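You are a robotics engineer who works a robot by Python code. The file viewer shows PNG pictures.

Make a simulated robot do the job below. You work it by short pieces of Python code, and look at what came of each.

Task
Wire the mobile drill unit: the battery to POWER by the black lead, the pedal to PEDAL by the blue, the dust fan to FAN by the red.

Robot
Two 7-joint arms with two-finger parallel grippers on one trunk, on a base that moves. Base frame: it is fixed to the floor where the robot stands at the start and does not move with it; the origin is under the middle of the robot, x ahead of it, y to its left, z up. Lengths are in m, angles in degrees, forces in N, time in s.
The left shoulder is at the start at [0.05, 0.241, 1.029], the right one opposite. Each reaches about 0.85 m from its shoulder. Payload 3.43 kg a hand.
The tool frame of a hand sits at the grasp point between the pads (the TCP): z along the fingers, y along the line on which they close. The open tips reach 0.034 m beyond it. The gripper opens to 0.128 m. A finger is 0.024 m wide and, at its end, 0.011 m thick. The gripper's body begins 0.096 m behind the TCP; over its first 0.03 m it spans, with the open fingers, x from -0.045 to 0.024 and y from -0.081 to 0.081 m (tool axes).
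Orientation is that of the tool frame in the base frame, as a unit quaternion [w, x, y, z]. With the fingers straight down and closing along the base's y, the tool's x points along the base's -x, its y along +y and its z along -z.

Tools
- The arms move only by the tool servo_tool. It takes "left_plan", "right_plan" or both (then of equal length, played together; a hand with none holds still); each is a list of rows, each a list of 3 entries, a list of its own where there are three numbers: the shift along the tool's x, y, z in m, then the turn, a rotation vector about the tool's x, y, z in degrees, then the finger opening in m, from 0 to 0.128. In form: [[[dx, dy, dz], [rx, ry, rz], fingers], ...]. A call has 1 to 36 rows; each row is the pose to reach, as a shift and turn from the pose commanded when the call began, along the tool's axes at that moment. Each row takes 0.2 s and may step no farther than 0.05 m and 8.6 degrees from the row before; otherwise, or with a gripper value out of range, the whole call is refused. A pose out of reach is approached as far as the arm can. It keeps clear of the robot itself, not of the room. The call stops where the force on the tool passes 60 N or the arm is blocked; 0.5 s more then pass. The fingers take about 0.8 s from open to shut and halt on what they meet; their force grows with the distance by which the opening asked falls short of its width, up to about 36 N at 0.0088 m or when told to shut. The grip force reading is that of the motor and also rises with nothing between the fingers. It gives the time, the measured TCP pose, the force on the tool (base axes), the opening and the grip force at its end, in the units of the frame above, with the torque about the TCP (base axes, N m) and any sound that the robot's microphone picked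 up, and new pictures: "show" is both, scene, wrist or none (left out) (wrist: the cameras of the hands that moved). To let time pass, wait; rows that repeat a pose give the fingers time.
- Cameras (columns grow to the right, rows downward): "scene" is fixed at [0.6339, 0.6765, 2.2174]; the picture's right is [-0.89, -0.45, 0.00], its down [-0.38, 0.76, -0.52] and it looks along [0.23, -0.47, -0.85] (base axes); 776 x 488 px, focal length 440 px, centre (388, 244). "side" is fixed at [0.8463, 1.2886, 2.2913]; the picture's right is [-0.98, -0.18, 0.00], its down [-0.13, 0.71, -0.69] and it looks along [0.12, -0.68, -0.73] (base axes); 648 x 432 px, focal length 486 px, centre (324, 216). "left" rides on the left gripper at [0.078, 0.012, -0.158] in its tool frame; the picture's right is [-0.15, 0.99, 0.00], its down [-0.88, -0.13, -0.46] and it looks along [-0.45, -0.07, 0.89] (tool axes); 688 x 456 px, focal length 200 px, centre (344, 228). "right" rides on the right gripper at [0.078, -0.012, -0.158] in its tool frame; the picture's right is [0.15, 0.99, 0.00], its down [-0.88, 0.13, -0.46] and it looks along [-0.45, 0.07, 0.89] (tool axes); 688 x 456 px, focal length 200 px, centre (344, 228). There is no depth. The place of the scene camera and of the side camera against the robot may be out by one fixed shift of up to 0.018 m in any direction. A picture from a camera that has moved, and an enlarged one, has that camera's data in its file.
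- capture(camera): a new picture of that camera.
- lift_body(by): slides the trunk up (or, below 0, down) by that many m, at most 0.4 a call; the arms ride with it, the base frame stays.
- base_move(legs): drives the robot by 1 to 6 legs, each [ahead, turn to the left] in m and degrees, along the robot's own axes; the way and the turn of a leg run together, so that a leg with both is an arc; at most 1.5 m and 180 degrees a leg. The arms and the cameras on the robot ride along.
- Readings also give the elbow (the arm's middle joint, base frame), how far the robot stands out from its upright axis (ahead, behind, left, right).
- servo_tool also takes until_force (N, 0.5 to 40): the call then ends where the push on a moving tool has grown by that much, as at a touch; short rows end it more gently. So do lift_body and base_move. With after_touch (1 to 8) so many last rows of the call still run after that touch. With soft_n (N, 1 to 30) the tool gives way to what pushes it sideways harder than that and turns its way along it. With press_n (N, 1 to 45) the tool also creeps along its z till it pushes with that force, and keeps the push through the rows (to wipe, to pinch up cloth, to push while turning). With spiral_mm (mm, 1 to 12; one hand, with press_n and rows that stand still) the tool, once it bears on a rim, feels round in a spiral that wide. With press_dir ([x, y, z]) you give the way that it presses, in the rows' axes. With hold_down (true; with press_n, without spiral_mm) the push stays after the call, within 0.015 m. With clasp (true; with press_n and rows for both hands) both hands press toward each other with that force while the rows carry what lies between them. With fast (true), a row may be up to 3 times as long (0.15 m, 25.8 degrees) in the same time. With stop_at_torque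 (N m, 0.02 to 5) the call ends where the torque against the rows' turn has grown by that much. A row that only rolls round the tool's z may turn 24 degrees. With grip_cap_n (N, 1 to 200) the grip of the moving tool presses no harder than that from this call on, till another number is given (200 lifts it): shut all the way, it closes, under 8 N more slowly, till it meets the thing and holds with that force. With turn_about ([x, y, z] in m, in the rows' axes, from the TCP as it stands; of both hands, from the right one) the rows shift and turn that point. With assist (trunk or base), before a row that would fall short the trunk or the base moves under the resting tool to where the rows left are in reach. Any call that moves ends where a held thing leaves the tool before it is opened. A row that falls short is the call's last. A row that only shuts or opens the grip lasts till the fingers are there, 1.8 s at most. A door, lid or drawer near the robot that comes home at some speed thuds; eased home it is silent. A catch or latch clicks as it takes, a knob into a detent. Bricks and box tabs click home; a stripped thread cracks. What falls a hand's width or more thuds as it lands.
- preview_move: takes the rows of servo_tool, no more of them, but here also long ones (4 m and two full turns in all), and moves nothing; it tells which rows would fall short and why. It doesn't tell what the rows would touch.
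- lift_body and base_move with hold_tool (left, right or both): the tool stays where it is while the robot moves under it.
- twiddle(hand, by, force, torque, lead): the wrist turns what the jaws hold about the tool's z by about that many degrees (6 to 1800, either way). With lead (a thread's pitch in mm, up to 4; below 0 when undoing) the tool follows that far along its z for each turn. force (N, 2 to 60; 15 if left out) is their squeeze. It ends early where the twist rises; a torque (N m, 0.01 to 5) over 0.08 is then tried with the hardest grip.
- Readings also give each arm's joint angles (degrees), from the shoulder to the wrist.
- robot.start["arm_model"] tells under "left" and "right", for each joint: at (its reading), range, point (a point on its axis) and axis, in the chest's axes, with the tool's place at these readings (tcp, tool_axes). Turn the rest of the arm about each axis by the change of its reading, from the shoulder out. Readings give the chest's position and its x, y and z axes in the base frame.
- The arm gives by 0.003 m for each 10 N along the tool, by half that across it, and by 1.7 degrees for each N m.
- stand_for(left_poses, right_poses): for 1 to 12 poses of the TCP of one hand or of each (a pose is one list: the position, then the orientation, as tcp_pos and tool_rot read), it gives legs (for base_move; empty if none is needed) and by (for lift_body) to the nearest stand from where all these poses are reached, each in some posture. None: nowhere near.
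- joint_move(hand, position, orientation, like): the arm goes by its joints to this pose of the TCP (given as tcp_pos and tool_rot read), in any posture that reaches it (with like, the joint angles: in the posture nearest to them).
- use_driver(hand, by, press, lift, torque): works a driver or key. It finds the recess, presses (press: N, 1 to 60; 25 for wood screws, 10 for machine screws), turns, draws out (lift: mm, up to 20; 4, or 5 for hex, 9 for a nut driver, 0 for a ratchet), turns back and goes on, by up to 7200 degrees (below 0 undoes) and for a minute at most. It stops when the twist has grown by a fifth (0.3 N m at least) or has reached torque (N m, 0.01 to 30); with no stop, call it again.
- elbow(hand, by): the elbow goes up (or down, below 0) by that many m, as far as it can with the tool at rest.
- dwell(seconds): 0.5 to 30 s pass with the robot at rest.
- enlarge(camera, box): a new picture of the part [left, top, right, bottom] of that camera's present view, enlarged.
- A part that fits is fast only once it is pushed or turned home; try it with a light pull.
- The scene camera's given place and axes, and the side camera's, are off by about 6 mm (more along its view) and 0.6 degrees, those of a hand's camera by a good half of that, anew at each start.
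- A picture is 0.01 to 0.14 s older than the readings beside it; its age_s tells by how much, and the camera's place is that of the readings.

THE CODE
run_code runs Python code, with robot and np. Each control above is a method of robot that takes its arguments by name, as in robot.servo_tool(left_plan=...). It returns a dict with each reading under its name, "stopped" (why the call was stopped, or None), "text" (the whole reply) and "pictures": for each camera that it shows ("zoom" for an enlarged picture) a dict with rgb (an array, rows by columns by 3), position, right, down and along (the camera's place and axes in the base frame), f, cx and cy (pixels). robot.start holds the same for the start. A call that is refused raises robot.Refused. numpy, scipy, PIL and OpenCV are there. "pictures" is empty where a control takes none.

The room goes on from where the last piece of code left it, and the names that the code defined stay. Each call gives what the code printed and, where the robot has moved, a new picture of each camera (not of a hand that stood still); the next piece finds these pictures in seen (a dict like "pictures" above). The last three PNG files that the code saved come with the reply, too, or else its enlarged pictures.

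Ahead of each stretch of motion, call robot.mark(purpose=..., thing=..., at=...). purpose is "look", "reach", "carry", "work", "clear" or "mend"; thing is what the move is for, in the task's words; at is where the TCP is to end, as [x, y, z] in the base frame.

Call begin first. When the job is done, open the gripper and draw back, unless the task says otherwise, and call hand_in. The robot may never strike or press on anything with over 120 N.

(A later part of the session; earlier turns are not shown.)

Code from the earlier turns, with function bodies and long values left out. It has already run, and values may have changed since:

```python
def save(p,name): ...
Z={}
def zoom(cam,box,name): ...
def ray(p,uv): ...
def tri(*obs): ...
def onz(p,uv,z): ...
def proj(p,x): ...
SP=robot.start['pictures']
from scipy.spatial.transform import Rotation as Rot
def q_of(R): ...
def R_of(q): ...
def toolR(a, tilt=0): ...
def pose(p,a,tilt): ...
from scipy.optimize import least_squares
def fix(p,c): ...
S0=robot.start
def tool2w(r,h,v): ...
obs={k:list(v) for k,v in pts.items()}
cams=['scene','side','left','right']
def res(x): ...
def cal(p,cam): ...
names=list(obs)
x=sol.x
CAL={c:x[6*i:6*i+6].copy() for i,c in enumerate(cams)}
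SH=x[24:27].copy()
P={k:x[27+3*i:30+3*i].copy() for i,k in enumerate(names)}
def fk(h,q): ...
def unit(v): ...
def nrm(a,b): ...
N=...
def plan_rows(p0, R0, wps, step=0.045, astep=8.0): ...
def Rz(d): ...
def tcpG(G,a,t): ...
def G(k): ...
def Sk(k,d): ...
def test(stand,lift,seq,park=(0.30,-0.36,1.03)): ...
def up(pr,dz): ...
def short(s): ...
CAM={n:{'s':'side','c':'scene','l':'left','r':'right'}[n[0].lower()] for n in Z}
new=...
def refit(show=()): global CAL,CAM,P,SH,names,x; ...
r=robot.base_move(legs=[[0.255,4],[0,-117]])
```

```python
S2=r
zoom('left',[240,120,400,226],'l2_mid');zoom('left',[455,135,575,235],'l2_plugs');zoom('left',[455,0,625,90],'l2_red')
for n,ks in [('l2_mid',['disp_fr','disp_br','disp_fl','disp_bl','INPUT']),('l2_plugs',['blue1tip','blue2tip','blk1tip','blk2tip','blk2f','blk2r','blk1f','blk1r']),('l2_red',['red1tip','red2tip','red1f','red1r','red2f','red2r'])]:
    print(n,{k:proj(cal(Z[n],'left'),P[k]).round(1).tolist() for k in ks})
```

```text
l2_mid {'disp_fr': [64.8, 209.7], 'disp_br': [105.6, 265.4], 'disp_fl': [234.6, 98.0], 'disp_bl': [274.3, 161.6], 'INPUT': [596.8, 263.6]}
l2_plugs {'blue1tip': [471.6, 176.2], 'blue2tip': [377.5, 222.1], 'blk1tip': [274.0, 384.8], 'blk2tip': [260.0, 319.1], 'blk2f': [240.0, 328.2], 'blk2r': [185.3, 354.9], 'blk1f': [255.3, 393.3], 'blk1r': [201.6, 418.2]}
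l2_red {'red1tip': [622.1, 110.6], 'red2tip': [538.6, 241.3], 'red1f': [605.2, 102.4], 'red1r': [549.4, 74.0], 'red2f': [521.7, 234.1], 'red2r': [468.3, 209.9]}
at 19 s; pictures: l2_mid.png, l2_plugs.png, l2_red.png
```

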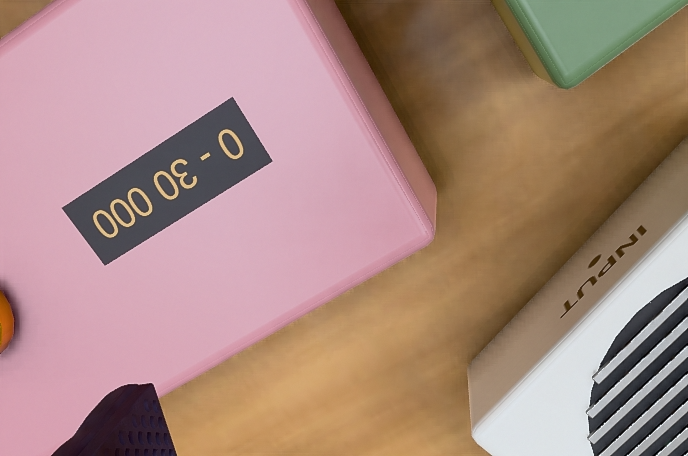

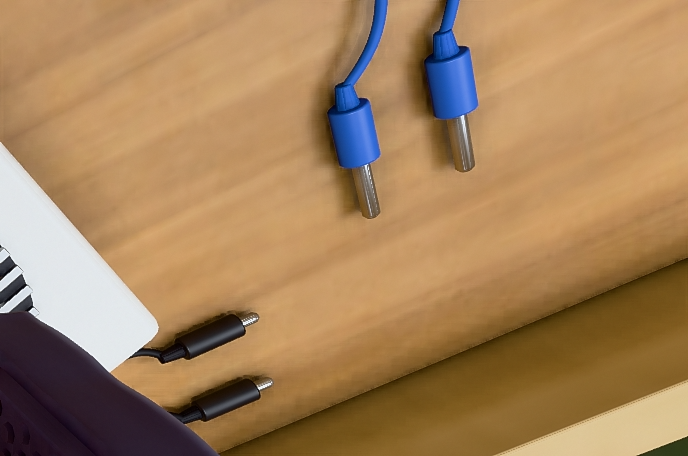

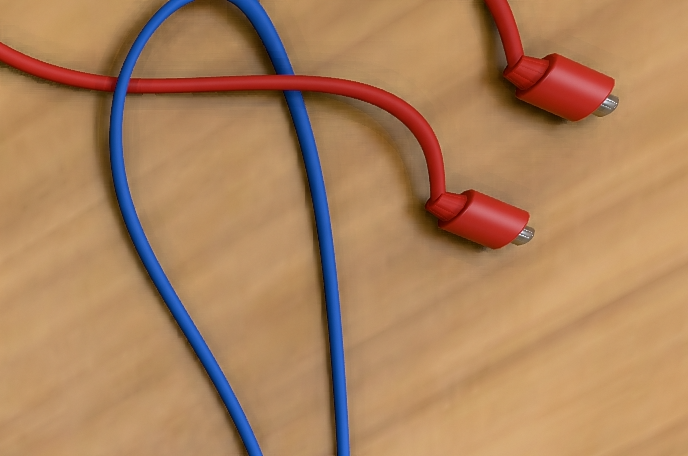

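```python
new={'disp_fr':[('l2_mid',(62,208))],'disp_br':[('l2_mid',(104,266))],'disp_fl':[('l2_mid',(233,97))],'disp_bl':[('l2_mid',(272.5,161))],'INPUT':[('l2_mid',(594.5,262))],
'blue1tip':[('l2_plugs',(465,168))],'blue2tip':[('l2_plugs',(372,214))],'blk1tip':[('l2_plugs',(271,381))],'blk2tip':[('l2_plugs',(257,316))]}
for k,v in new.items(): obs[k]+=v
refit(['POWER','PEDAL','FAN','OUT','INPUT','LINK','blk2f','blk2r','blk2tip','unit_bfl','bat_bfr'])
from scipy.interpolate import PchipInterpolator, CubicSpline
ST=r
def cur(h='left'): return np.array(ST[h+'_tcp_pos'],float),R_of(ST[h+'_tool_rot'])
def path(h,wps,n=None,v=0.04,w=7.5):
    """smooth rows through wps [(pos,R,opening)], eased at both ends"""
    p0,R0=cur(h);g0=GC[h]
    ps=[p0]+[np.array(a[0],float) for a in wps];Rs=[R0]+[a[1] for a in wps];gs=[g0]+[a[2] for a in wps]
    rv=np.array([np.degrees(Rot.from_matrix(R0.T@R).as_rotvec()) for R in Rs])
    seg=[max(np.linalg.norm(ps[i+1]-ps[i])/v,np.linalg.norm(rv[i+1]-rv[i])/w,0.3) for i in range(len(wps))]
    s=np.concatenate([[0],np.cumsum(seg)])
    f=PchipInterpolator(s,np.column_stack([np.array(ps),rv,gs]))
    m=n or int(np.ceil(s[-1]))+1
    while True:
        e=min(0.5,1.5/m);u=np.arange(1,m+1)/m
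        uu=np.where(u<e,u*u/(2*e),np.where(u>1-e,1-e-(1-u)**2/(2*e),u-e/2))/(1-e)
        Y=f(uu*s[-1]);Y0=np.vstack([np.r_[p0,0,0,0,g0],Y])
        if np.linalg.norm(np.diff(Y0[:,:3],axis=0),axis=1).max()<0.049 and np.linalg.norm(np.diff(Y0[:,3:6],axis=0),axis=1).max()<8.4: break
        m+=1
    return [[(R0.T@(y[:3]-p0)).tolist(),y[3:6].tolist(),float(np.clip(y[6],0,0.128))] for y in Y]
GC={'left':0.128,'right':0.128}
def brief(r,hs=('left',)):
    for h in hs: print(h,'pos',np.array(r[h+'_tcp_pos']),'F',r[h+'_wrist_force'],'T',r[h+'_wrist_torque'],'w',r[h+'_gripper_width'],'gf',r[h+'_finger_force'],'q',r[h+'_joint angles'])
    ex=[l for l in r['text'].split('\n') if not l.startswith(('left_','right_','trunk','robot x','stands','chest'))];print(r['stopped'],ex)
def go(L=None,R=None,preview=False,**kw):
    global ST
    a={}
    if L:a['left_plan']=L
    if R:a['right_plan']=R
    if preview: print(robot.preview_move(**a)['text']);return
    ST=robot.servo_tool(**a,**kw)
    if L:GC['left']=L[-1][2]
    if R:GC['right']=R[-1][2]
    brief(ST,[h for h,q in(('left',L),('right',R)) if q]);return ST
pg,Rg=G('blk2');print(pg)
hd=ST['robot x, y, heading']
park=np.array([hd[0],hd[1],0])+Rz(hd[2])@np.array([0.295,-0.34,1.02]);Rpark=toolR(Rz(hd[2]+74)@np.array([1,0,0]),45)
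L=path('left',[(np.array([0.80,0.04,0.985]),toolR([np.cos(-.25),np.sin(-.25)],9),0.035),(pg-Rg[:,2]*0.045,Rg,0.028)])
Rr=path('right',[(park,Rpark,0.128)],n=len(L));print(len(L),len(Rr))
go(L,Rr,preview=True)
```

```text
scene [-1.0073 -1.7596 -3.5152] [ 0.026  -0.3417 -0.2286]
side [0.4636 0.2412 0.6205] [0.204  0.3512 0.2237]
left [ 1.8542 -0.0714  8.7919] [0.077  0.1583 0.2994]
right [-1.2216 -3.0826 -0.801 ] [0.5096 0.2551 0.0169]
[ 0.0061 -0.0028  0.0125] 0.4969128758168739 2.640671366242353
POWER [0.5918 0.3778 0.8581]; PEDAL [0.5166 0.3824 0.8582]; FAN [0.4417 0.3871 0.8583]; OUT [0.7386 0.3741 0.8573]; INPUT [0.6678 0.1915 0.8576]; LINK [0.4573 0.1586 0.8583]; blk2f [0.8469 0.0021 0.8258]; blk2r [0.8215 0.0022 0.8256]; blk2tip [0.856  0.0017 0.826 ]; unit_bfl [0.6291 0.3728 0.8197]; bat_bfr [0.6827 0.3693 0.8197]; [0.8261 0.0022 0.8559]
18 18
right hand would fall short: row 12, 13, 14, 15, 16, 17, 18 (row 12: joint 7 at its end (1 is at the shoulder); short by 0.014 m and 4.0 degrees; another posture of the arm reaches the last pose; with assist the robot looks for a place from which the rows are in reach)
at 19 s; pictures: scene, side
```

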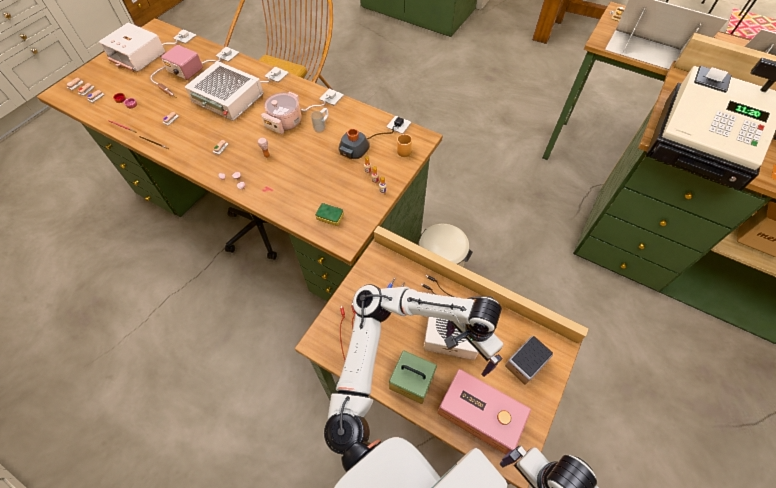

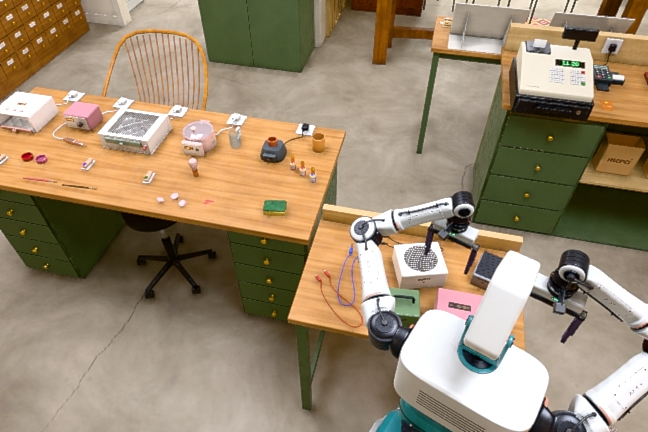

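```python
def camat(h,p,R):
    c=SP[h];p0=np.array(S0[h+'_tcp_pos']);R0=R_of(S0[h+'_tool_rot']);M=R@R0.T
    q=dict(c);q['position']=p+M@(c['position']-p0)
    for k in('right','down','along'):q[k]=M@c[k]
    return cal(q,h)
for yaw,roll,pp in [(15,35,(0.30,-0.33,1.03)),(25,30,(0.30,-0.33,1.03))]:
    Rl=Rz(yaw)@Rot.from_euler('x',roll,degrees=True).as_matrix()@toolR([1,0],0)
    c=camat('right',np.array([.615,.775,0])+Rz(-98)@np.array(pp),Rz(-98)@Rl)
    print(c['position'],{k:proj(c,P[k]).round(0).tolist() for k in N})
    park=np.array([hd[0],hd[1],0])+Rz(hd[2])@np.array(pp);Rpark=Rz(hd[2])@Rl
    Rr=path('right',[(park,Rpark,0.128)],n=len(L));go(L,Rr,preview=True)
```

```text
[0.1351 0.59   1.1516] {'POWER': [393.0, 244.0], 'OUT': [420.0, 240.0], 'INPUT': [388.0, 289.0], 'LINK': [336.0, 316.0], 'PEDAL': [375.0, 245.0], 'FAN': [353.0, 246.0]}
every row is in reach
[0.1358 0.5729 1.16  ] {'POWER': [389.0, 266.0], 'OUT': [417.0, 269.0], 'INPUT': [378.0, 314.0], 'LINK': [320.0, 332.0], 'PEDAL': [371.0, 264.0], 'FAN': [350.0, 260.0]}
every row is in reach
at 19 s; pictures: scene, side
```

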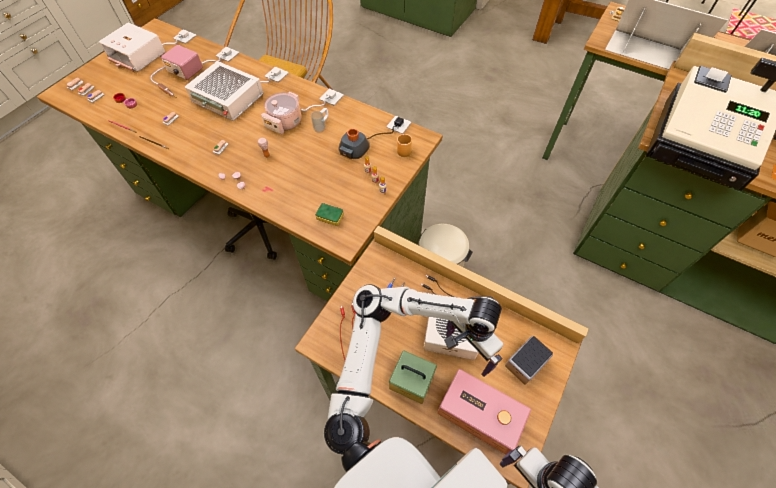

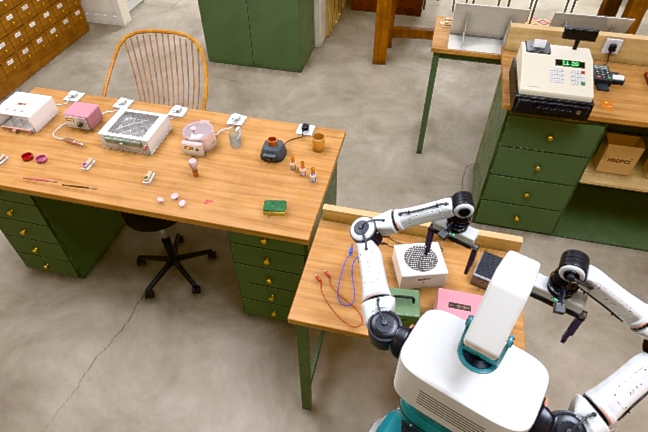

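```python
pp=(0.30,-0.33,1.01);Rl=Rz(-5)@Rot.from_euler('x',35,degrees=True).as_matrix()@toolR([1,0],0)
c=camat('right',np.array([.615,.775,0])+Rz(-98)@np.array(pp),Rz(-98)@Rl);print({k:proj(c,P[k]).round(0).tolist() for k in N})
park=np.array([hd[0],hd[1],0])+Rz(hd[2])@np.array(pp);Rpark=Rz(hd[2])@Rl
Rr=path('right',[(park,Rpark,0.128)],n=len(L))
tx=robot.preview_move(left_plan=L,right_plan=Rr)['text'];print(tx)
if 'every row' in tx:
    robot.mark(purpose='reach',thing='black lead',at=pg.tolist())
    go(L,Rr)
    zoom('left',[270,130,400,216],'l3')
    print({k:proj(cal(Z['l3'],'left'),P[k]).round(1).tolist() for k in['blk2tip','blk2f','blk2r','blk1tip','blk1f','blk1r']})
```

```text
{'POWER': [422.0, 204.0], 'OUT': [453.0, 191.0], 'INPUT': [426.0, 248.0], 'LINK': [379.0, 285.0], 'PEDAL': [402.0, 211.0], 'FAN': [379.0, 220.0]}
every row is in reach
left pos [0.8189 0.0032 0.8979] F [0.1, 0.1, 0.5] T [0.02, -0.04, -0.04] w 0.0285 gf 0.0 q [96.6, 45.4, -103.8, 48.8, 90.7, -90.8, 116.5]
right pos [0.1764 0.5827 1.0105] F [0.4, 0.8, -0.3] T [0.04, -0.02, 0.01] w 0.1279 gf 0.0 q [94.9, 100.9, -78.1, 120.5, -50.8, 88.7, -151.0]
None ['clock: 23.2', "left joints allow a turn about the tool's z of: [280.0, -50.0]", "right joints allow a turn about the tool's z of: [330.0, -20.0]"]
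{'blk2tip': [392.3, 456.8], 'blk2f': [388.2, 423.2], 'blk2r': [370.0, 323.2], 'blk1tip': [230.5, 471.5], 'blk1f': [221.9, 439.4], 'blk1r': [193.3, 339.5]}
at 23 s; pictures: scene, right, left, side, l3.png
```

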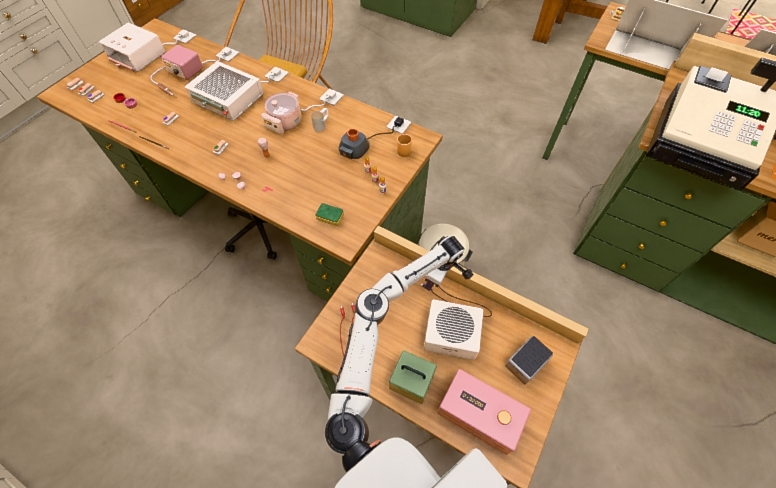

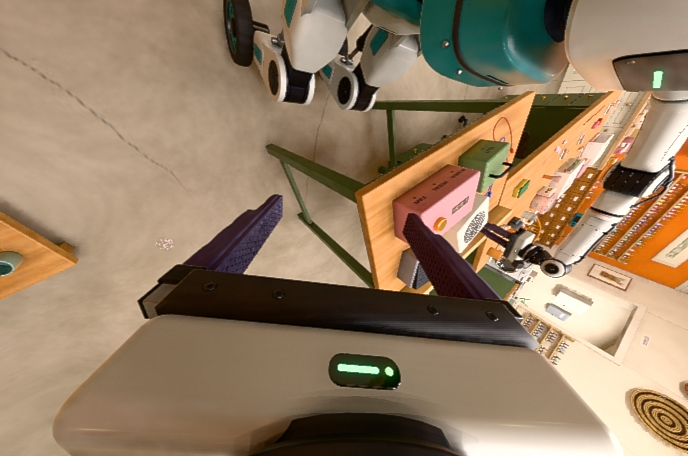

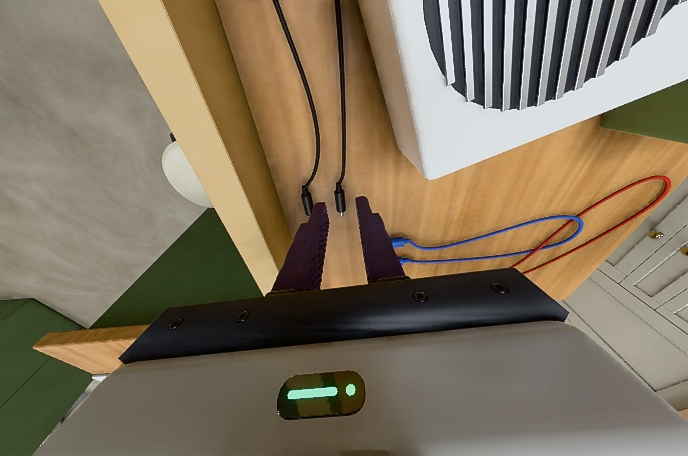

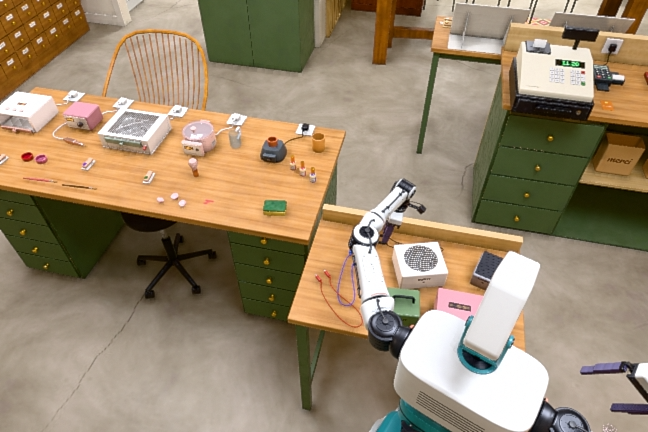

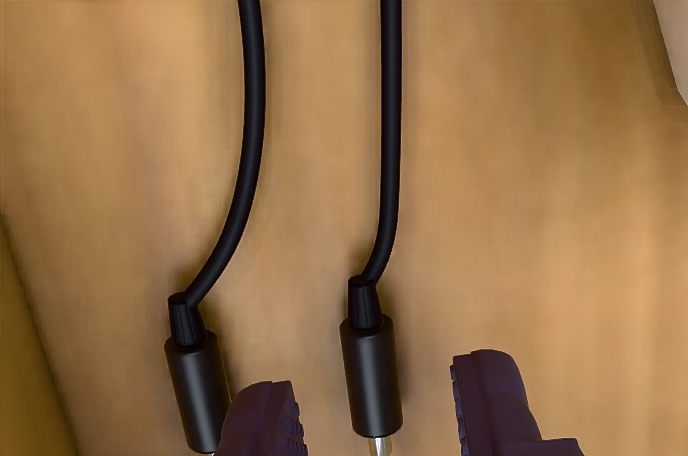

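```python
S3=ST
zoom('left',[295,172,385,232],'l3b');c=cal(Z['l3b'],'left');print(c['f'])
g=ST['left_gripper_width']/2
print([proj(c,tool2w(ST,'left',[sx*.012,sy*g,.034])).round(1).tolist() for sy in(1,-1) for sx in (1,-1)])
print({k:proj(c,P[k]).round(1).tolist() for k in['blk2tip','blk2f','blk2r','blk1tip','blk1f','blk1r']})
```

```text
1520.2
[[455.8, 195.0], [478.8, 365.6], [234.3, 228.0], [268.8, 395.4]]
{'blk2tip': [375.3, 336.1], 'blk2f': [369.5, 287.9], 'blk2r': [343.4, 144.3], 'blk1tip': [143.0, 357.3], 'blk1f': [130.7, 311.1], 'blk1r': [89.6, 167.7]}
at 23 s; pictures: l3b.png
```

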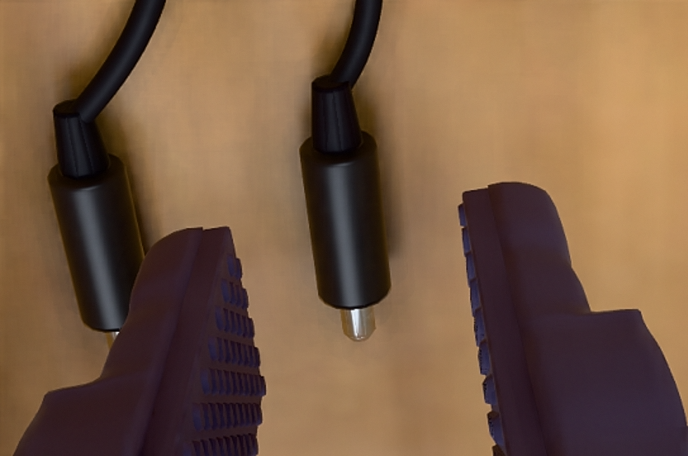

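```python
for nm,uv in [('f',(354.5,290)),('r',(338,146)),('tip',(359,338)),('1r',(85,169))]: print(nm,onz(c,uv,0.826))
obs['blk2f']+=[('l3b',(354.5,290))];obs['blk2r']+=[('l3b',(338,146))];obs['blk2tip']+=[('l3b',(359,338))];obs['blk1r']+=[('l3b',(85,169))]
refit(['POWER','PEDAL','FAN','OUT','INPUT','LINK','blk2f','blk2r','blk2tip','unit_bfl','bat_bfr'])
c=cal(Z['l3b'],'left')
for nm,uv in [('f',(354.5,290)),('r',(338,146)),('tip',(359,338))]: print(nm,onz(c,uv,0.826))
print(cur()[1], ST['chest position'])
```

```text
f [ 0.8468 -0.0003  0.826 ]
r [0.8215 0.0014 0.826 ]
tip [ 0.8559 -0.001   0.826 ]
1r [ 0.8188 -0.0367  0.826 ]
scene [-0.5567 -1.1947 -2.9824] [ 0.0834 -0.4274 -0.1608]
side [ 0.1883 -0.1359 -0.0892] [0.1897 0.2765 0.2697]
left [ 1.7375 -0.2407  8.8195] [0.0274 0.1952 0.307 ]
right [-1.1928 -3.1805 -0.8029] [0.4851 0.2462 0.0104]
[ 0.004  -0.0027  0.0141] 0.4998246611620415 2.730094451177223
POWER [0.592  0.3776 0.8577]; PEDAL [0.5167 0.3822 0.8579]; FAN [0.4417 0.387  0.8579]; OUT [0.7389 0.3737 0.8567]; INPUT [0.668  0.1911 0.8573]; LINK [0.4574 0.1584 0.858 ]; blk2f [0.8476 0.0003 0.8244]; blk2r [0.8221 0.0012 0.8247]; blk2tip [ 0.8569 -0.0002  0.8245]; unit_bfl [0.6294 0.3726 0.8194]; bat_bfr [0.6831 0.3691 0.8195]; f [ 0.8468 -0.0002  0.826 ]
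r [0.8215 0.0014 0.826 ]
tip [ 0.856 -0.001  0.826]
[[-0.9852  0.006   0.1714]
 [ 0.006   1.     -0.0005]
 [-0.1714  0.0005 -0.9852]] [0.6017, 0.719, 1.1241]
at 23 s; pictures: none, as the robot has not moved
```

```python
def rows_to(h,pts,g=None):
    p0,R0=cur(h);out=[]
    for it in pts:
        p,R=it[0],it[1];gg=it[2] if len(it)>2 else (GC[h] if g is None else g)
        out.append([(R0.T@(np.array(p)-p0)).tolist(),np.degrees(Rot.from_matrix(R0.T@R).as_rotvec()).tolist(),float(gg)])
    return out
t=8
a=unit([0.0345,-0.0024,0]);F=np.array([0.8472,-0.0001,0.8255])
pg,Rg=tcpG(F-a*0.0155,a,t);print(pg)
p0,R0=cur();ez=np.array([0,0,1.])
top=pg+ez*0.002
pts_=[(p0+(top-p0)*np.array([min(1,u*1.6),min(1,u*1.6),u]),Rg) for u in(0.3,0.6,0.85,1.0)]+[(top-ez*0.001*i,Rg) for i in range(1,7)]
pts_.append((pts_[-1][0]+ez*0.0005,Rg))
go(rows_to('left',pts_),until_force=2.5,after_touch=1)
print(cur()[1])
```

```text
[0.8275 0.0013 0.8557]
left pos [0.8251 0.0007 0.8543] F [0.6, 0.4, -0.1] T [0.0, -0.02, 0.01] w 0.0285 gf 0.1 q [91.6, 46.9, -102.4, 48.6, 90.6, -85.4, 112.3]
stopped in row 11 (left hand): the force on the tool changed by as much as was asked; the commanded pose now lies on the row's line, as far along as the tool got ['clock: 26.6', "left joints allow a turn about the tool's z of: [280.0, -60.0]", "stopped in row 11 (left hand): the force on the tool changed by as much as was asked; the commanded pose now lies on the row's line, as far along as the tool got"]
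[[-0.9875  0.0661  0.1434]
 [ 0.0655  0.9978 -0.0087]
 [-0.1437  0.0008 -0.9896]]
at 27 s; pictures: scene, left, side
```

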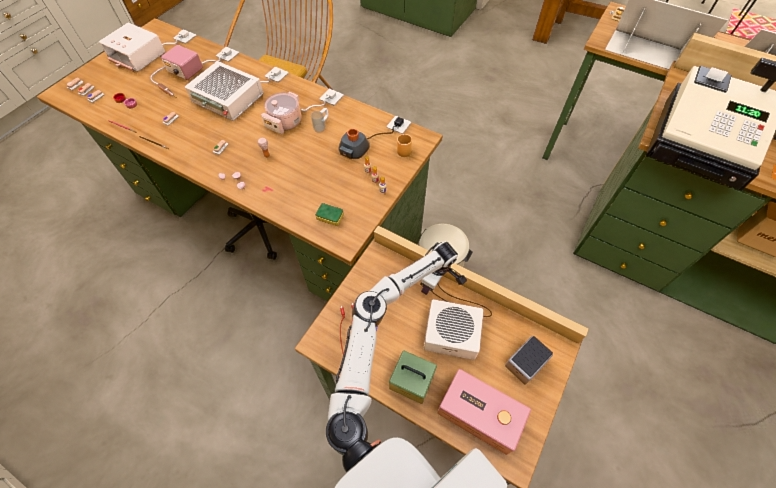

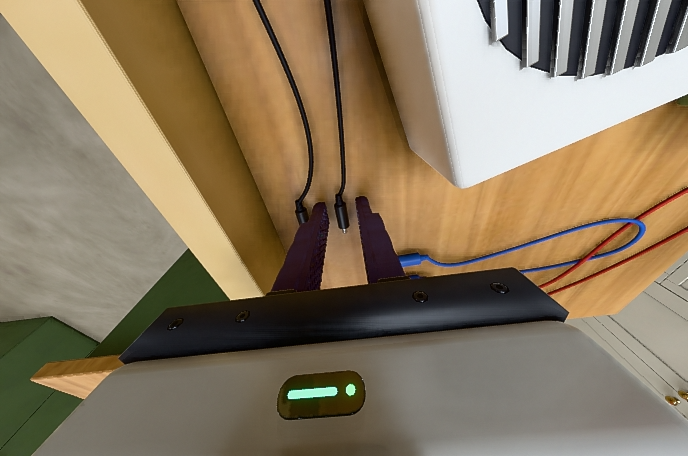

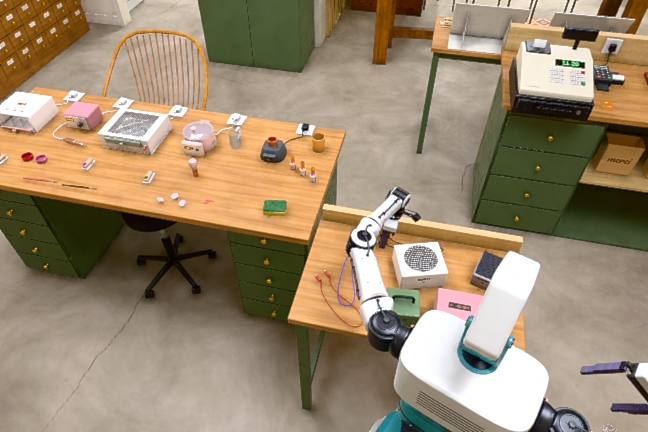

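```python
S4=ST;zoom('left',[295,185,385,245],'l4')
robot.mark(purpose='reach',thing='black lead',at=cur()[0].tolist())
go([[[0,0,0],[0,0,0],0.0]])
S5=ST;zoom('left',[295,185,385,245],'l5')
```

```text
left pos [0.825  0.0008 0.8543] F [0.5, -0.3, 3.3] T [0.01, 0.0, -0.02] w 0.0105 gf 36.3 q [91.5, 46.9, -102.4, 48.6, 90.6, -85.4, 112.3]
None ['clock: 27.4', "left joints allow a turn about the tool's z of: [280.0, -60.0]"]
at 27 s; pictures: scene, left, side, l4.png, l5.png
```

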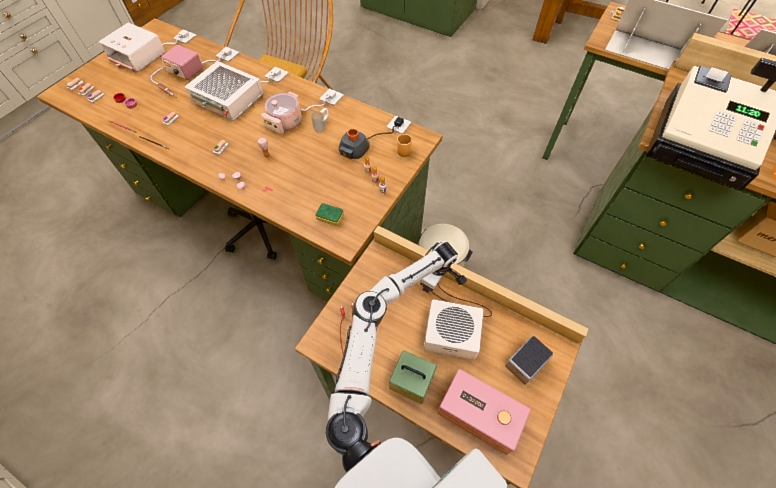

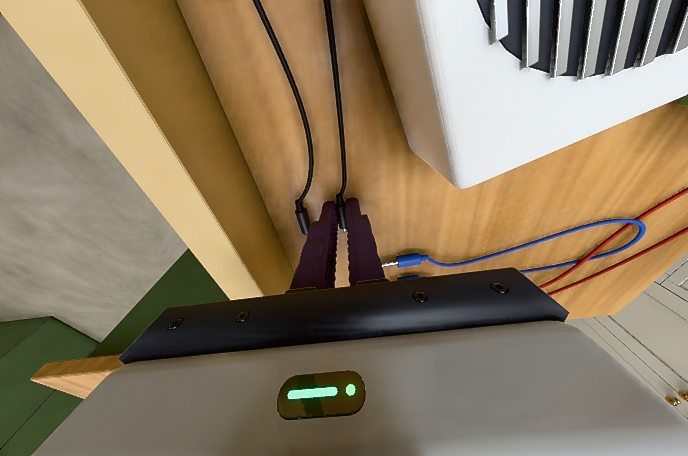

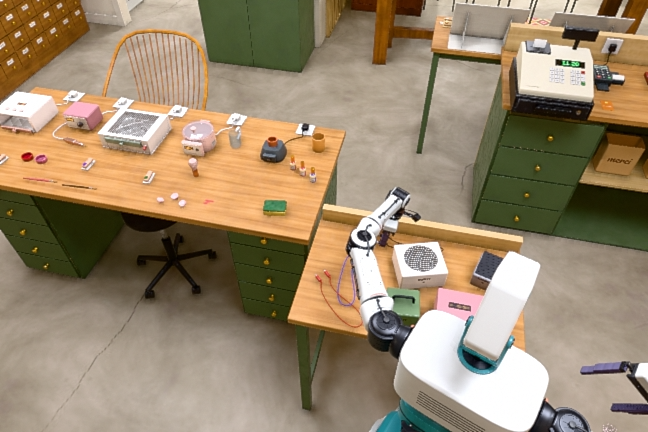

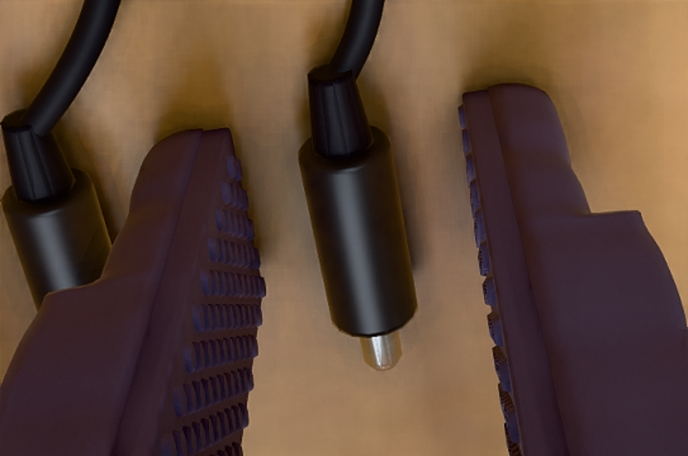

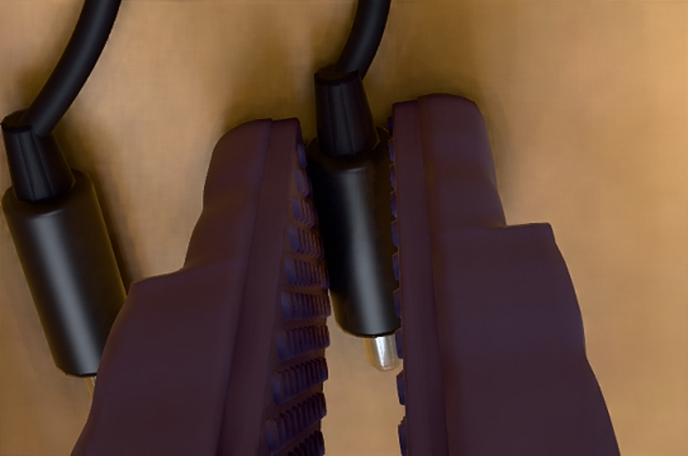

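```python
c4,c5=cal(Z['l4'],'left'),cal(Z['l5'],'left')
for nm,uv in [('f',(373.5,317)),('r',(344.5,145)),('tip',(382,366))]:
    w=onz(c4,uv,0.825);print(nm,w,tri((c4,uv),(cal(Z['l3b'],'left'),{'f':(354.5,290),'r':(338,146),'tip':(359,338)}[nm])))
p0,R0=cur()
tipw=onz(c5,(384,366),0.825);TIP=R0.T@(tipw-p0);print('tip in tool',TIP)
AX=R0.T@unit([-R0[0,0],-R0[1,0],0]);print(AX)
TILT=np.degrees(np.arctan2(AX[2],-AX[0]));print(TILT)
def ang(d): return [np.cos(np.radians(d)),np.sin(np.radians(d))]
L=path('left',[(p0+np.array([0.004,0.004,0.035]),R0,0.0),(np.array([0.855,0.10,0.915]),toolR(ang(-40),TILT),0.0),(np.array([0.865,0.24,0.92]),toolR(ang(-80),TILT),0.0)],v=0.03)
L=[[a,b,0.0] for a,b,_ in L]
tx=robot.preview_move(left_plan=L)['text'];print(len(L),tx)
if 'every row' in tx:
    robot.mark(purpose='carry',thing='black lead',at=[0.593,0.41,0.887])
    go(L)
    ST=robot.base_move(legs=[[-0.055,16]],hold_tool='left');brief(ST);print(ST['robot x, y, heading'])
```

```text
f [ 0.8491 -0.0001  0.825 ] (array([0.8391, 0.0012, 0.8391]), [0.5, 0.5])
r [0.8226 0.0019 0.825 ] (array([0.8224, 0.0016, 0.8249]), [0.4, 0.4])
tip [ 0.8575 -0.0007  0.825 ] (array([ 0.8536, -0.0004,  0.8299]), [0.3, 0.3])
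tip in tool [-0.0279  0.0009  0.0337]
[-0.9896  0.0002  0.1437]
8.263591642220199
15 every row is in reach
left pos [0.8669 0.24   0.921 ] F [1.1, 0.6, -0.3] T [0.03, -0.02, 0.02] w 0.0105 gf 36.2 q [101.9, 97.5, -94.4, 126.8, 86.0, -93.0, 63.0]
None ['clock: 31.0', "left joints allow a turn about the tool's z of: [230.0, -110.0]"]
left pos [0.8648 0.2391 0.9227] F [0.6, -0.3, -1.3] T [0.03, -0.01, -0.02] w 0.0105 gf 36.4 q [101.7, 59.9, -99.5, 102.2, 88.8, -85.1, 60.1]
None ['clock: 34.1']
[0.6156, 0.7727, -98.5]
at 34 s; pictures: scene, right, left, side
```

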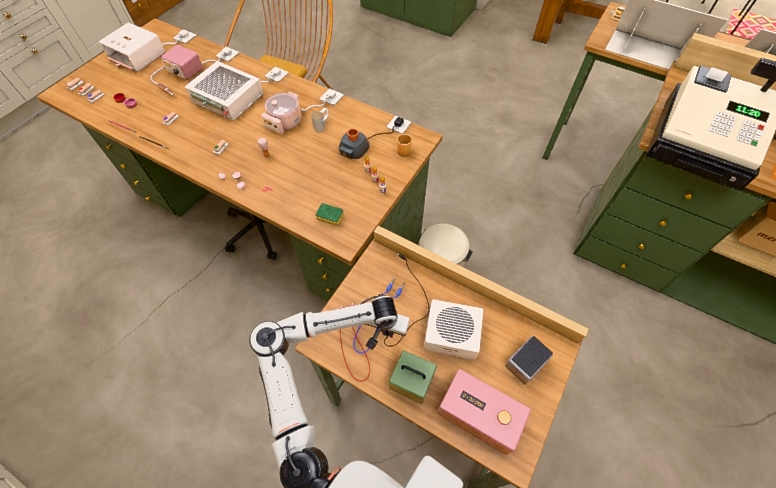

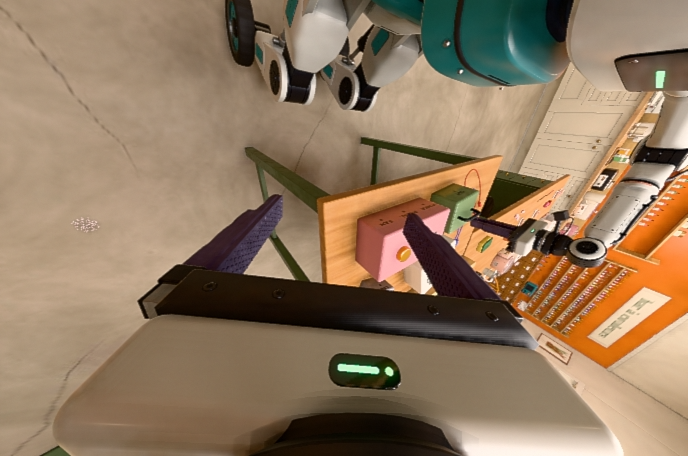

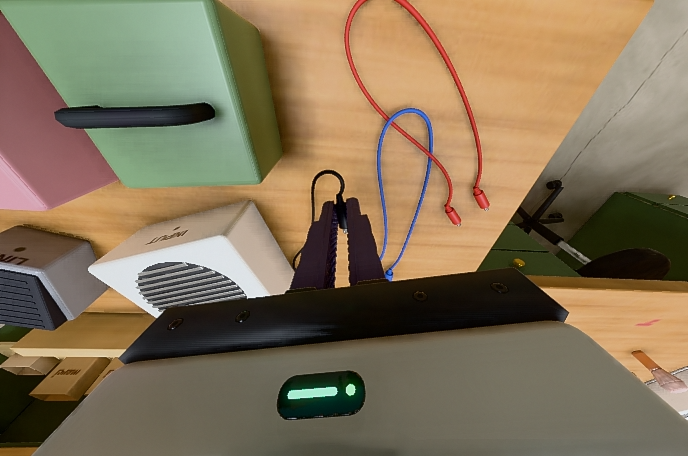

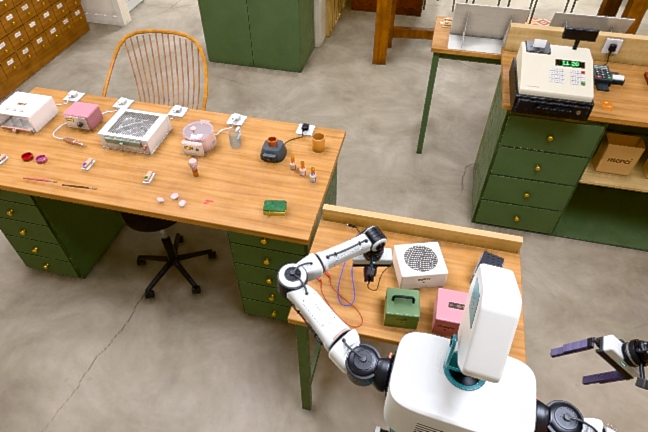

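```python
zoom('left',[295,185,385,245],'l6');zoom('scene',[350,240,480,370],'c6');zoom('side',[315,205,423,305],'s6')
print(onz(cal(SP['scene'],'scene'),(402,257),0.825))
def at_sock(k,gap,dz=0,du=0,tip=None,tilt=None):
    R=toolR(-N[k],TILT if tilt is None else tilt);u=np.cross(ez,N[k])
    return P[k]+N[k]*gap+ez*dz+u*du-R@(TIP if tip is None else tip),R
N={'POWER':nrm('FAN','POWER'),'OUT':nrm('bat_tfr','bat_tfl'),'INPUT':nrm('fan_tfr','fan_tfl'),'LINK':nrm('ped_plate_fr','ped_plate_fl')}
N['PEDAL']=N['FAN']=N['POWER'];print(N)
pp,Rp=at_sock('POWER',0.018);print(pp)
L=path('left',[(np.array([0.855,0.37,0.91]),toolR(ang(-88),TILT),0.0),(np.array([0.79,0.435,0.90]),toolR(ang(-90),TILT),0.0),(np.array([0.66,0.44,0.89]),Rp,0.0),(pp,Rp,0.0)],v=0.03)
print(len(L));go(L,preview=True)
```

```text
[ 0.9662 -0.0701  0.825 ]
{'POWER': array([0.0624, 0.9981, 0.    ]), 'OUT': array([-0.0436,  0.9991,  0.    ]), 'INPUT': array([-0.2741,  0.9617,  0.    ]), 'LINK': array([0.3593, 0.9332, 0.    ]), 'PEDAL': array([0.0624, 0.9981, 0.    ]), 'FAN': array([0.0624, 0.9981, 0.    ])}
[0.5942 0.428  0.887 ]
16
every row is in reach
at 34 s; pictures: scene, side, l6.png, c6.png, s6.png
```

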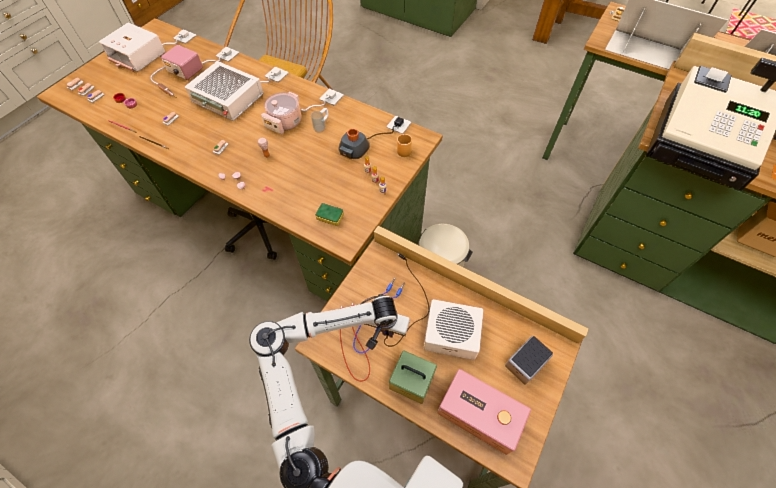

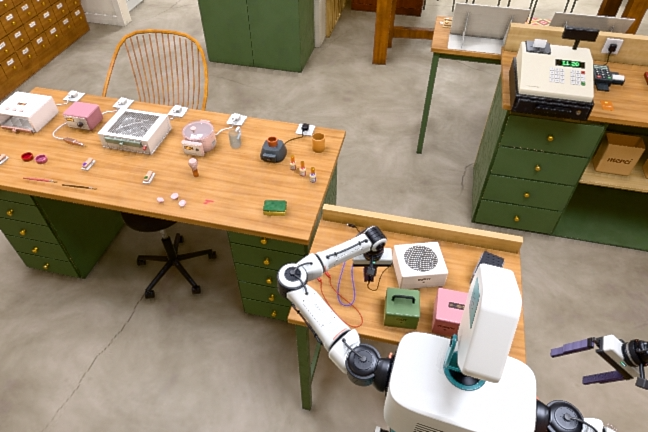

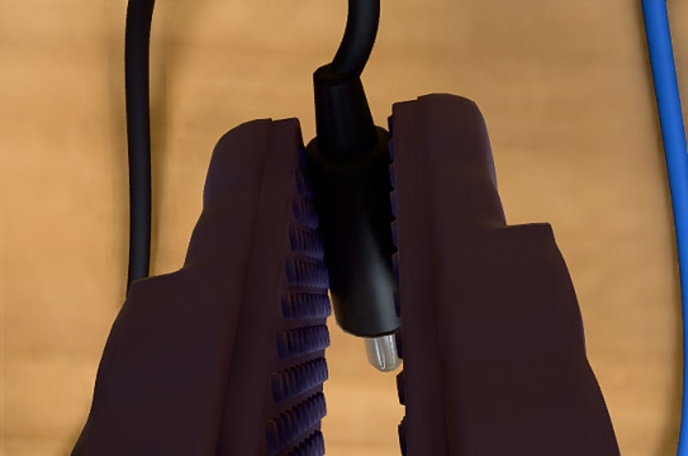

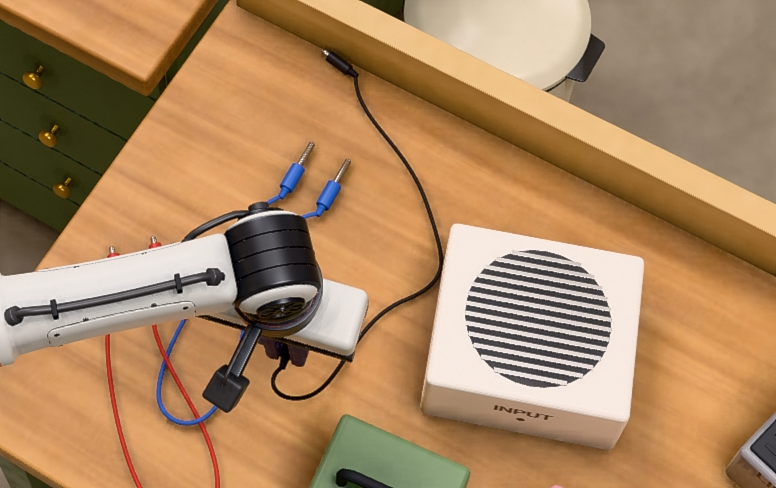

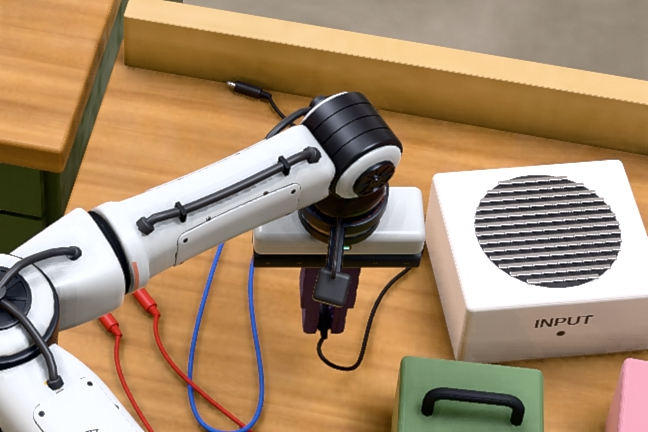

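```python
L=path('left',[(np.array([0.855,0.37,0.918]),toolR(ang(-88),TILT),0.0),(np.array([0.79,0.44,0.915]),toolR(ang(-90),TILT),0.0),(np.array([0.66,0.445,0.903]),Rp,0.0),(pp,Rp,0.0)],v=0.025)
tx=robot.preview_move(left_plan=L)['text'];print(len(L),tx)
if 'every row' in tx:
    go(L)
    zoom('left',[295,200,385,260],'l7');c=cal(Z['l7'],'left');print(proj(c,P['POWER']),proj(c,tool2w(ST,'left',TIP)))
    u=proj(cal(robot.capture(camera='right')['pictures']['right'],'right'),P['POWER']).astype(int)
    zoom('right',[int(u[0]-45),int(u[1]-35),int(u[0]+45),int(u[1]+25)],'r7');c=cal(Z['r7'],'right');print(proj(c,P['POWER']),proj(c,tool2w(ST,'left',TIP)))
```

```text
19 left hand would fall short: row 10 (row 10: joint 4 at its end (1 is at the shoulder); short by 0.022 m and 1.0 degrees; another posture of the arm reaches the last pose; with assist the robot looks for a place from which the rows are in reach)
at 34 s; pictures: scene, side
```

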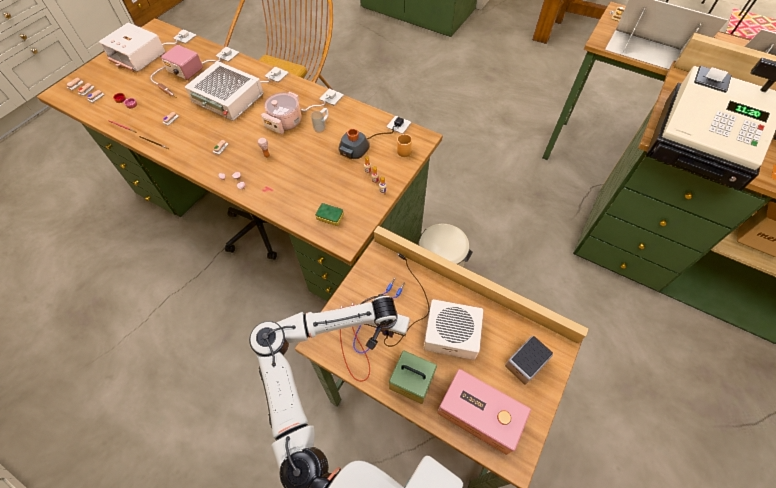

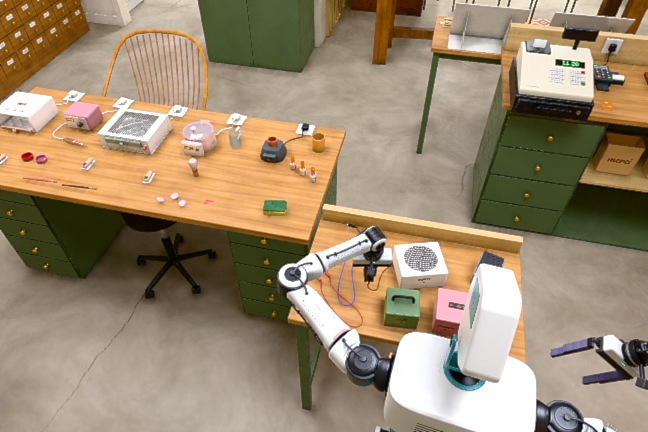

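```python
def look_sock(k,tag,tip=None):
    tw=tool2w(ST,'left',TIP if tip is None else tip)
    zoom('left',[295,200,385,260],'l'+tag);c=cal(Z['l'+tag],'left');print('left pred sock',proj(c,P[k]),'tip',proj(c,tw))
    u=proj(cal(robot.capture(camera='right')['pictures']['right'],'right'),P[k]).astype(int)
    zoom('right',[int(u[0]-45),int(u[1]-35),int(u[0]+45),int(u[1]+25)],'r'+tag);c=cal(Z['r'+tag],'right');print('right pred sock',proj(c,P[k]),'tip',proj(c,tw))
L=path('left',[(np.array([0.855,0.37,0.915]),toolR(ang(-88),2),0.0),(np.array([0.79,0.432,0.912]),toolR(ang(-90),1),0.0),(np.array([0.66,0.438,0.90]),toolR(-N['POWER'],5),0.0),(pp,Rp,0.0)],v=0.025)
tx=robot.preview_move(left_plan=L)['text'];print(len(L),tx)
if 'every row' in tx:
    go(L);look_sock('POWER','7')
```

```text
18 every row is in reach
left pos [0.5936 0.4289 0.8872] F [0.2, -0.4, 0.9] T [0.01, 0.01, -0.02] w 0.0105 gf 36.4 q [98.2, 18.6, -98.2, 120.8, 86.1, -83.4, 107.4]
None ['clock: 38.1', "left joints allow a turn about the tool's z of: [280.0, -60.0]"]
left pred sock [422.4573 365.9357] tip [399.2711 264.1976]
right pred sock [351.4839 272.7875] tip [362.4421 221.9487]
at 38 s; pictures: scene, left, side, l7.png, r7.png
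```

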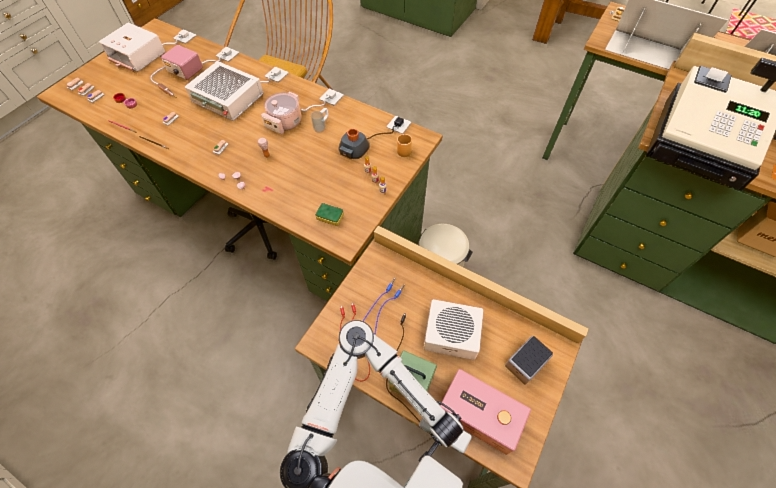

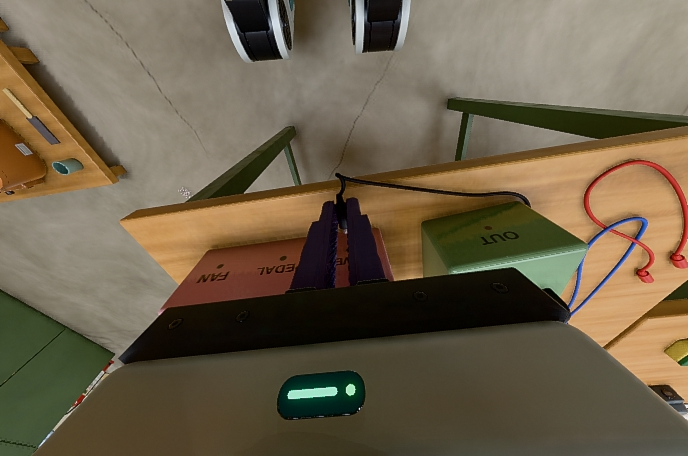

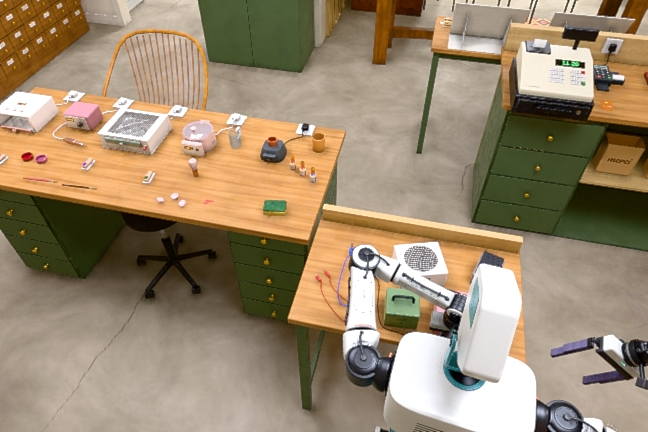

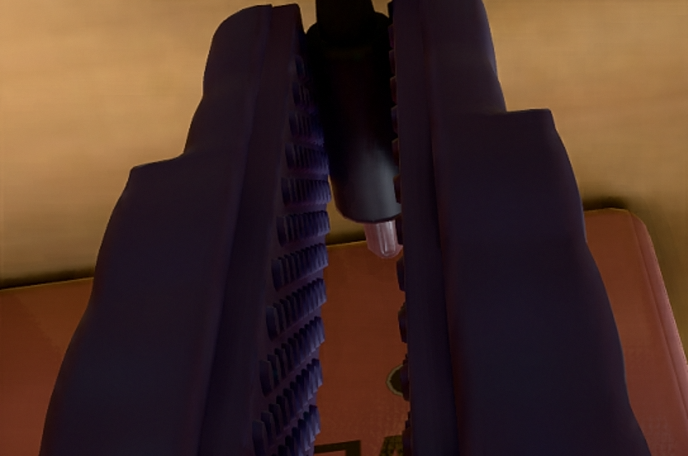

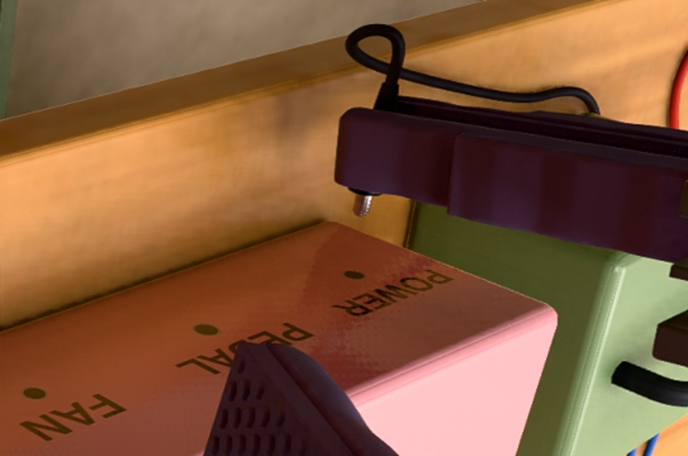

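```python
def Bm(p):
    B=np.column_stack([p['right'],p['down'],p['along']]);u,_,vt=np.linalg.svd(B);return u@vt
MNT={}
for h in('left','right'):
    R0=R_of(S0[h+'_tool_rot']);MNT[h]=(R0.T@(SP[h]['position']-np.array(S0[h+'_tcp_pos'])),R0.T@Bm(SP[h]))
def tool_from(p,h='left'):
    R=Bm(p)@MNT[h][1].T;return p['position']-R@MNT[h][0],R
for n in('l5','l6','l7'): print(n,tool_from(Z[n])[0])
rc_=robot.capture(camera='left');print({k:v for k,v in rc_.items() if k not in('pictures',)})
print(tool_from(rc_['pictures']['left']));print(cur())
cl,cr=cal(Z['l7'],'left'),cal(Z['r7'],'right')
print('tip',tri((cl,(385,253)),(cr,(360.5,214))),'sock',tri((cl,(410,379)),(cr,(353.5,275))))
pt,Rt=tool_from(Z['l7']);print('tip by grasp',pt+Rt@TIP,proj(cl,pt+Rt@TIP),proj(cr,pt+Rt@TIP))
print(proj(cr,P['PEDAL']),proj(cr,P['FAN']))
zoom('left',[440,190,555,266],'l7o');print(proj(cal(Z['l7o'],'left'),P['OUT']))
zoom('left',[190,225,305,301],'l7p');print(proj(cal(Z['l7p'],'left'),P['PEDAL']),proj(cal(Z['l7p'],'left'),P['FAN']))
```

```text
l5 [0.8268 0.0019 0.8561]
l6 [0.8646 0.2384 0.922 ]
l7 [0.593  0.4289 0.888 ]
{'stopped': None, 'text': 'taken', 'taken': ''}
(array([0.593 , 0.4289, 0.888 ]), array([[ 0.0582,  0.9982, -0.0146],
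       [ 0.9882, -0.0596, -0.1408],
       [-0.1414, -0.0063, -0.9899]]))
(array([0.5936, 0.4289, 0.8872]), array([[ 0.0615,  0.998 , -0.0114],
       [ 0.9883, -0.0625, -0.1394],
       [-0.1398, -0.0027, -0.9902]]))
tip (array([0.5909, 0.3994, 0.8577]), [0.5, 0.5]) sock (array([0.5901, 0.378 , 0.86  ]), [0.3, 0.3])
tip by grasp [0.5918 0.3966 0.8586] [395.391 268.641] [363.4927 223.2408]
[202.9118 328.0645] [ 30.5558 391.3606]
[292.7114 217.026 ]
[563.9477 189.972 ] [187.0427 237.2608]
at 38 s; pictures: l7o.png, l7p.png
```

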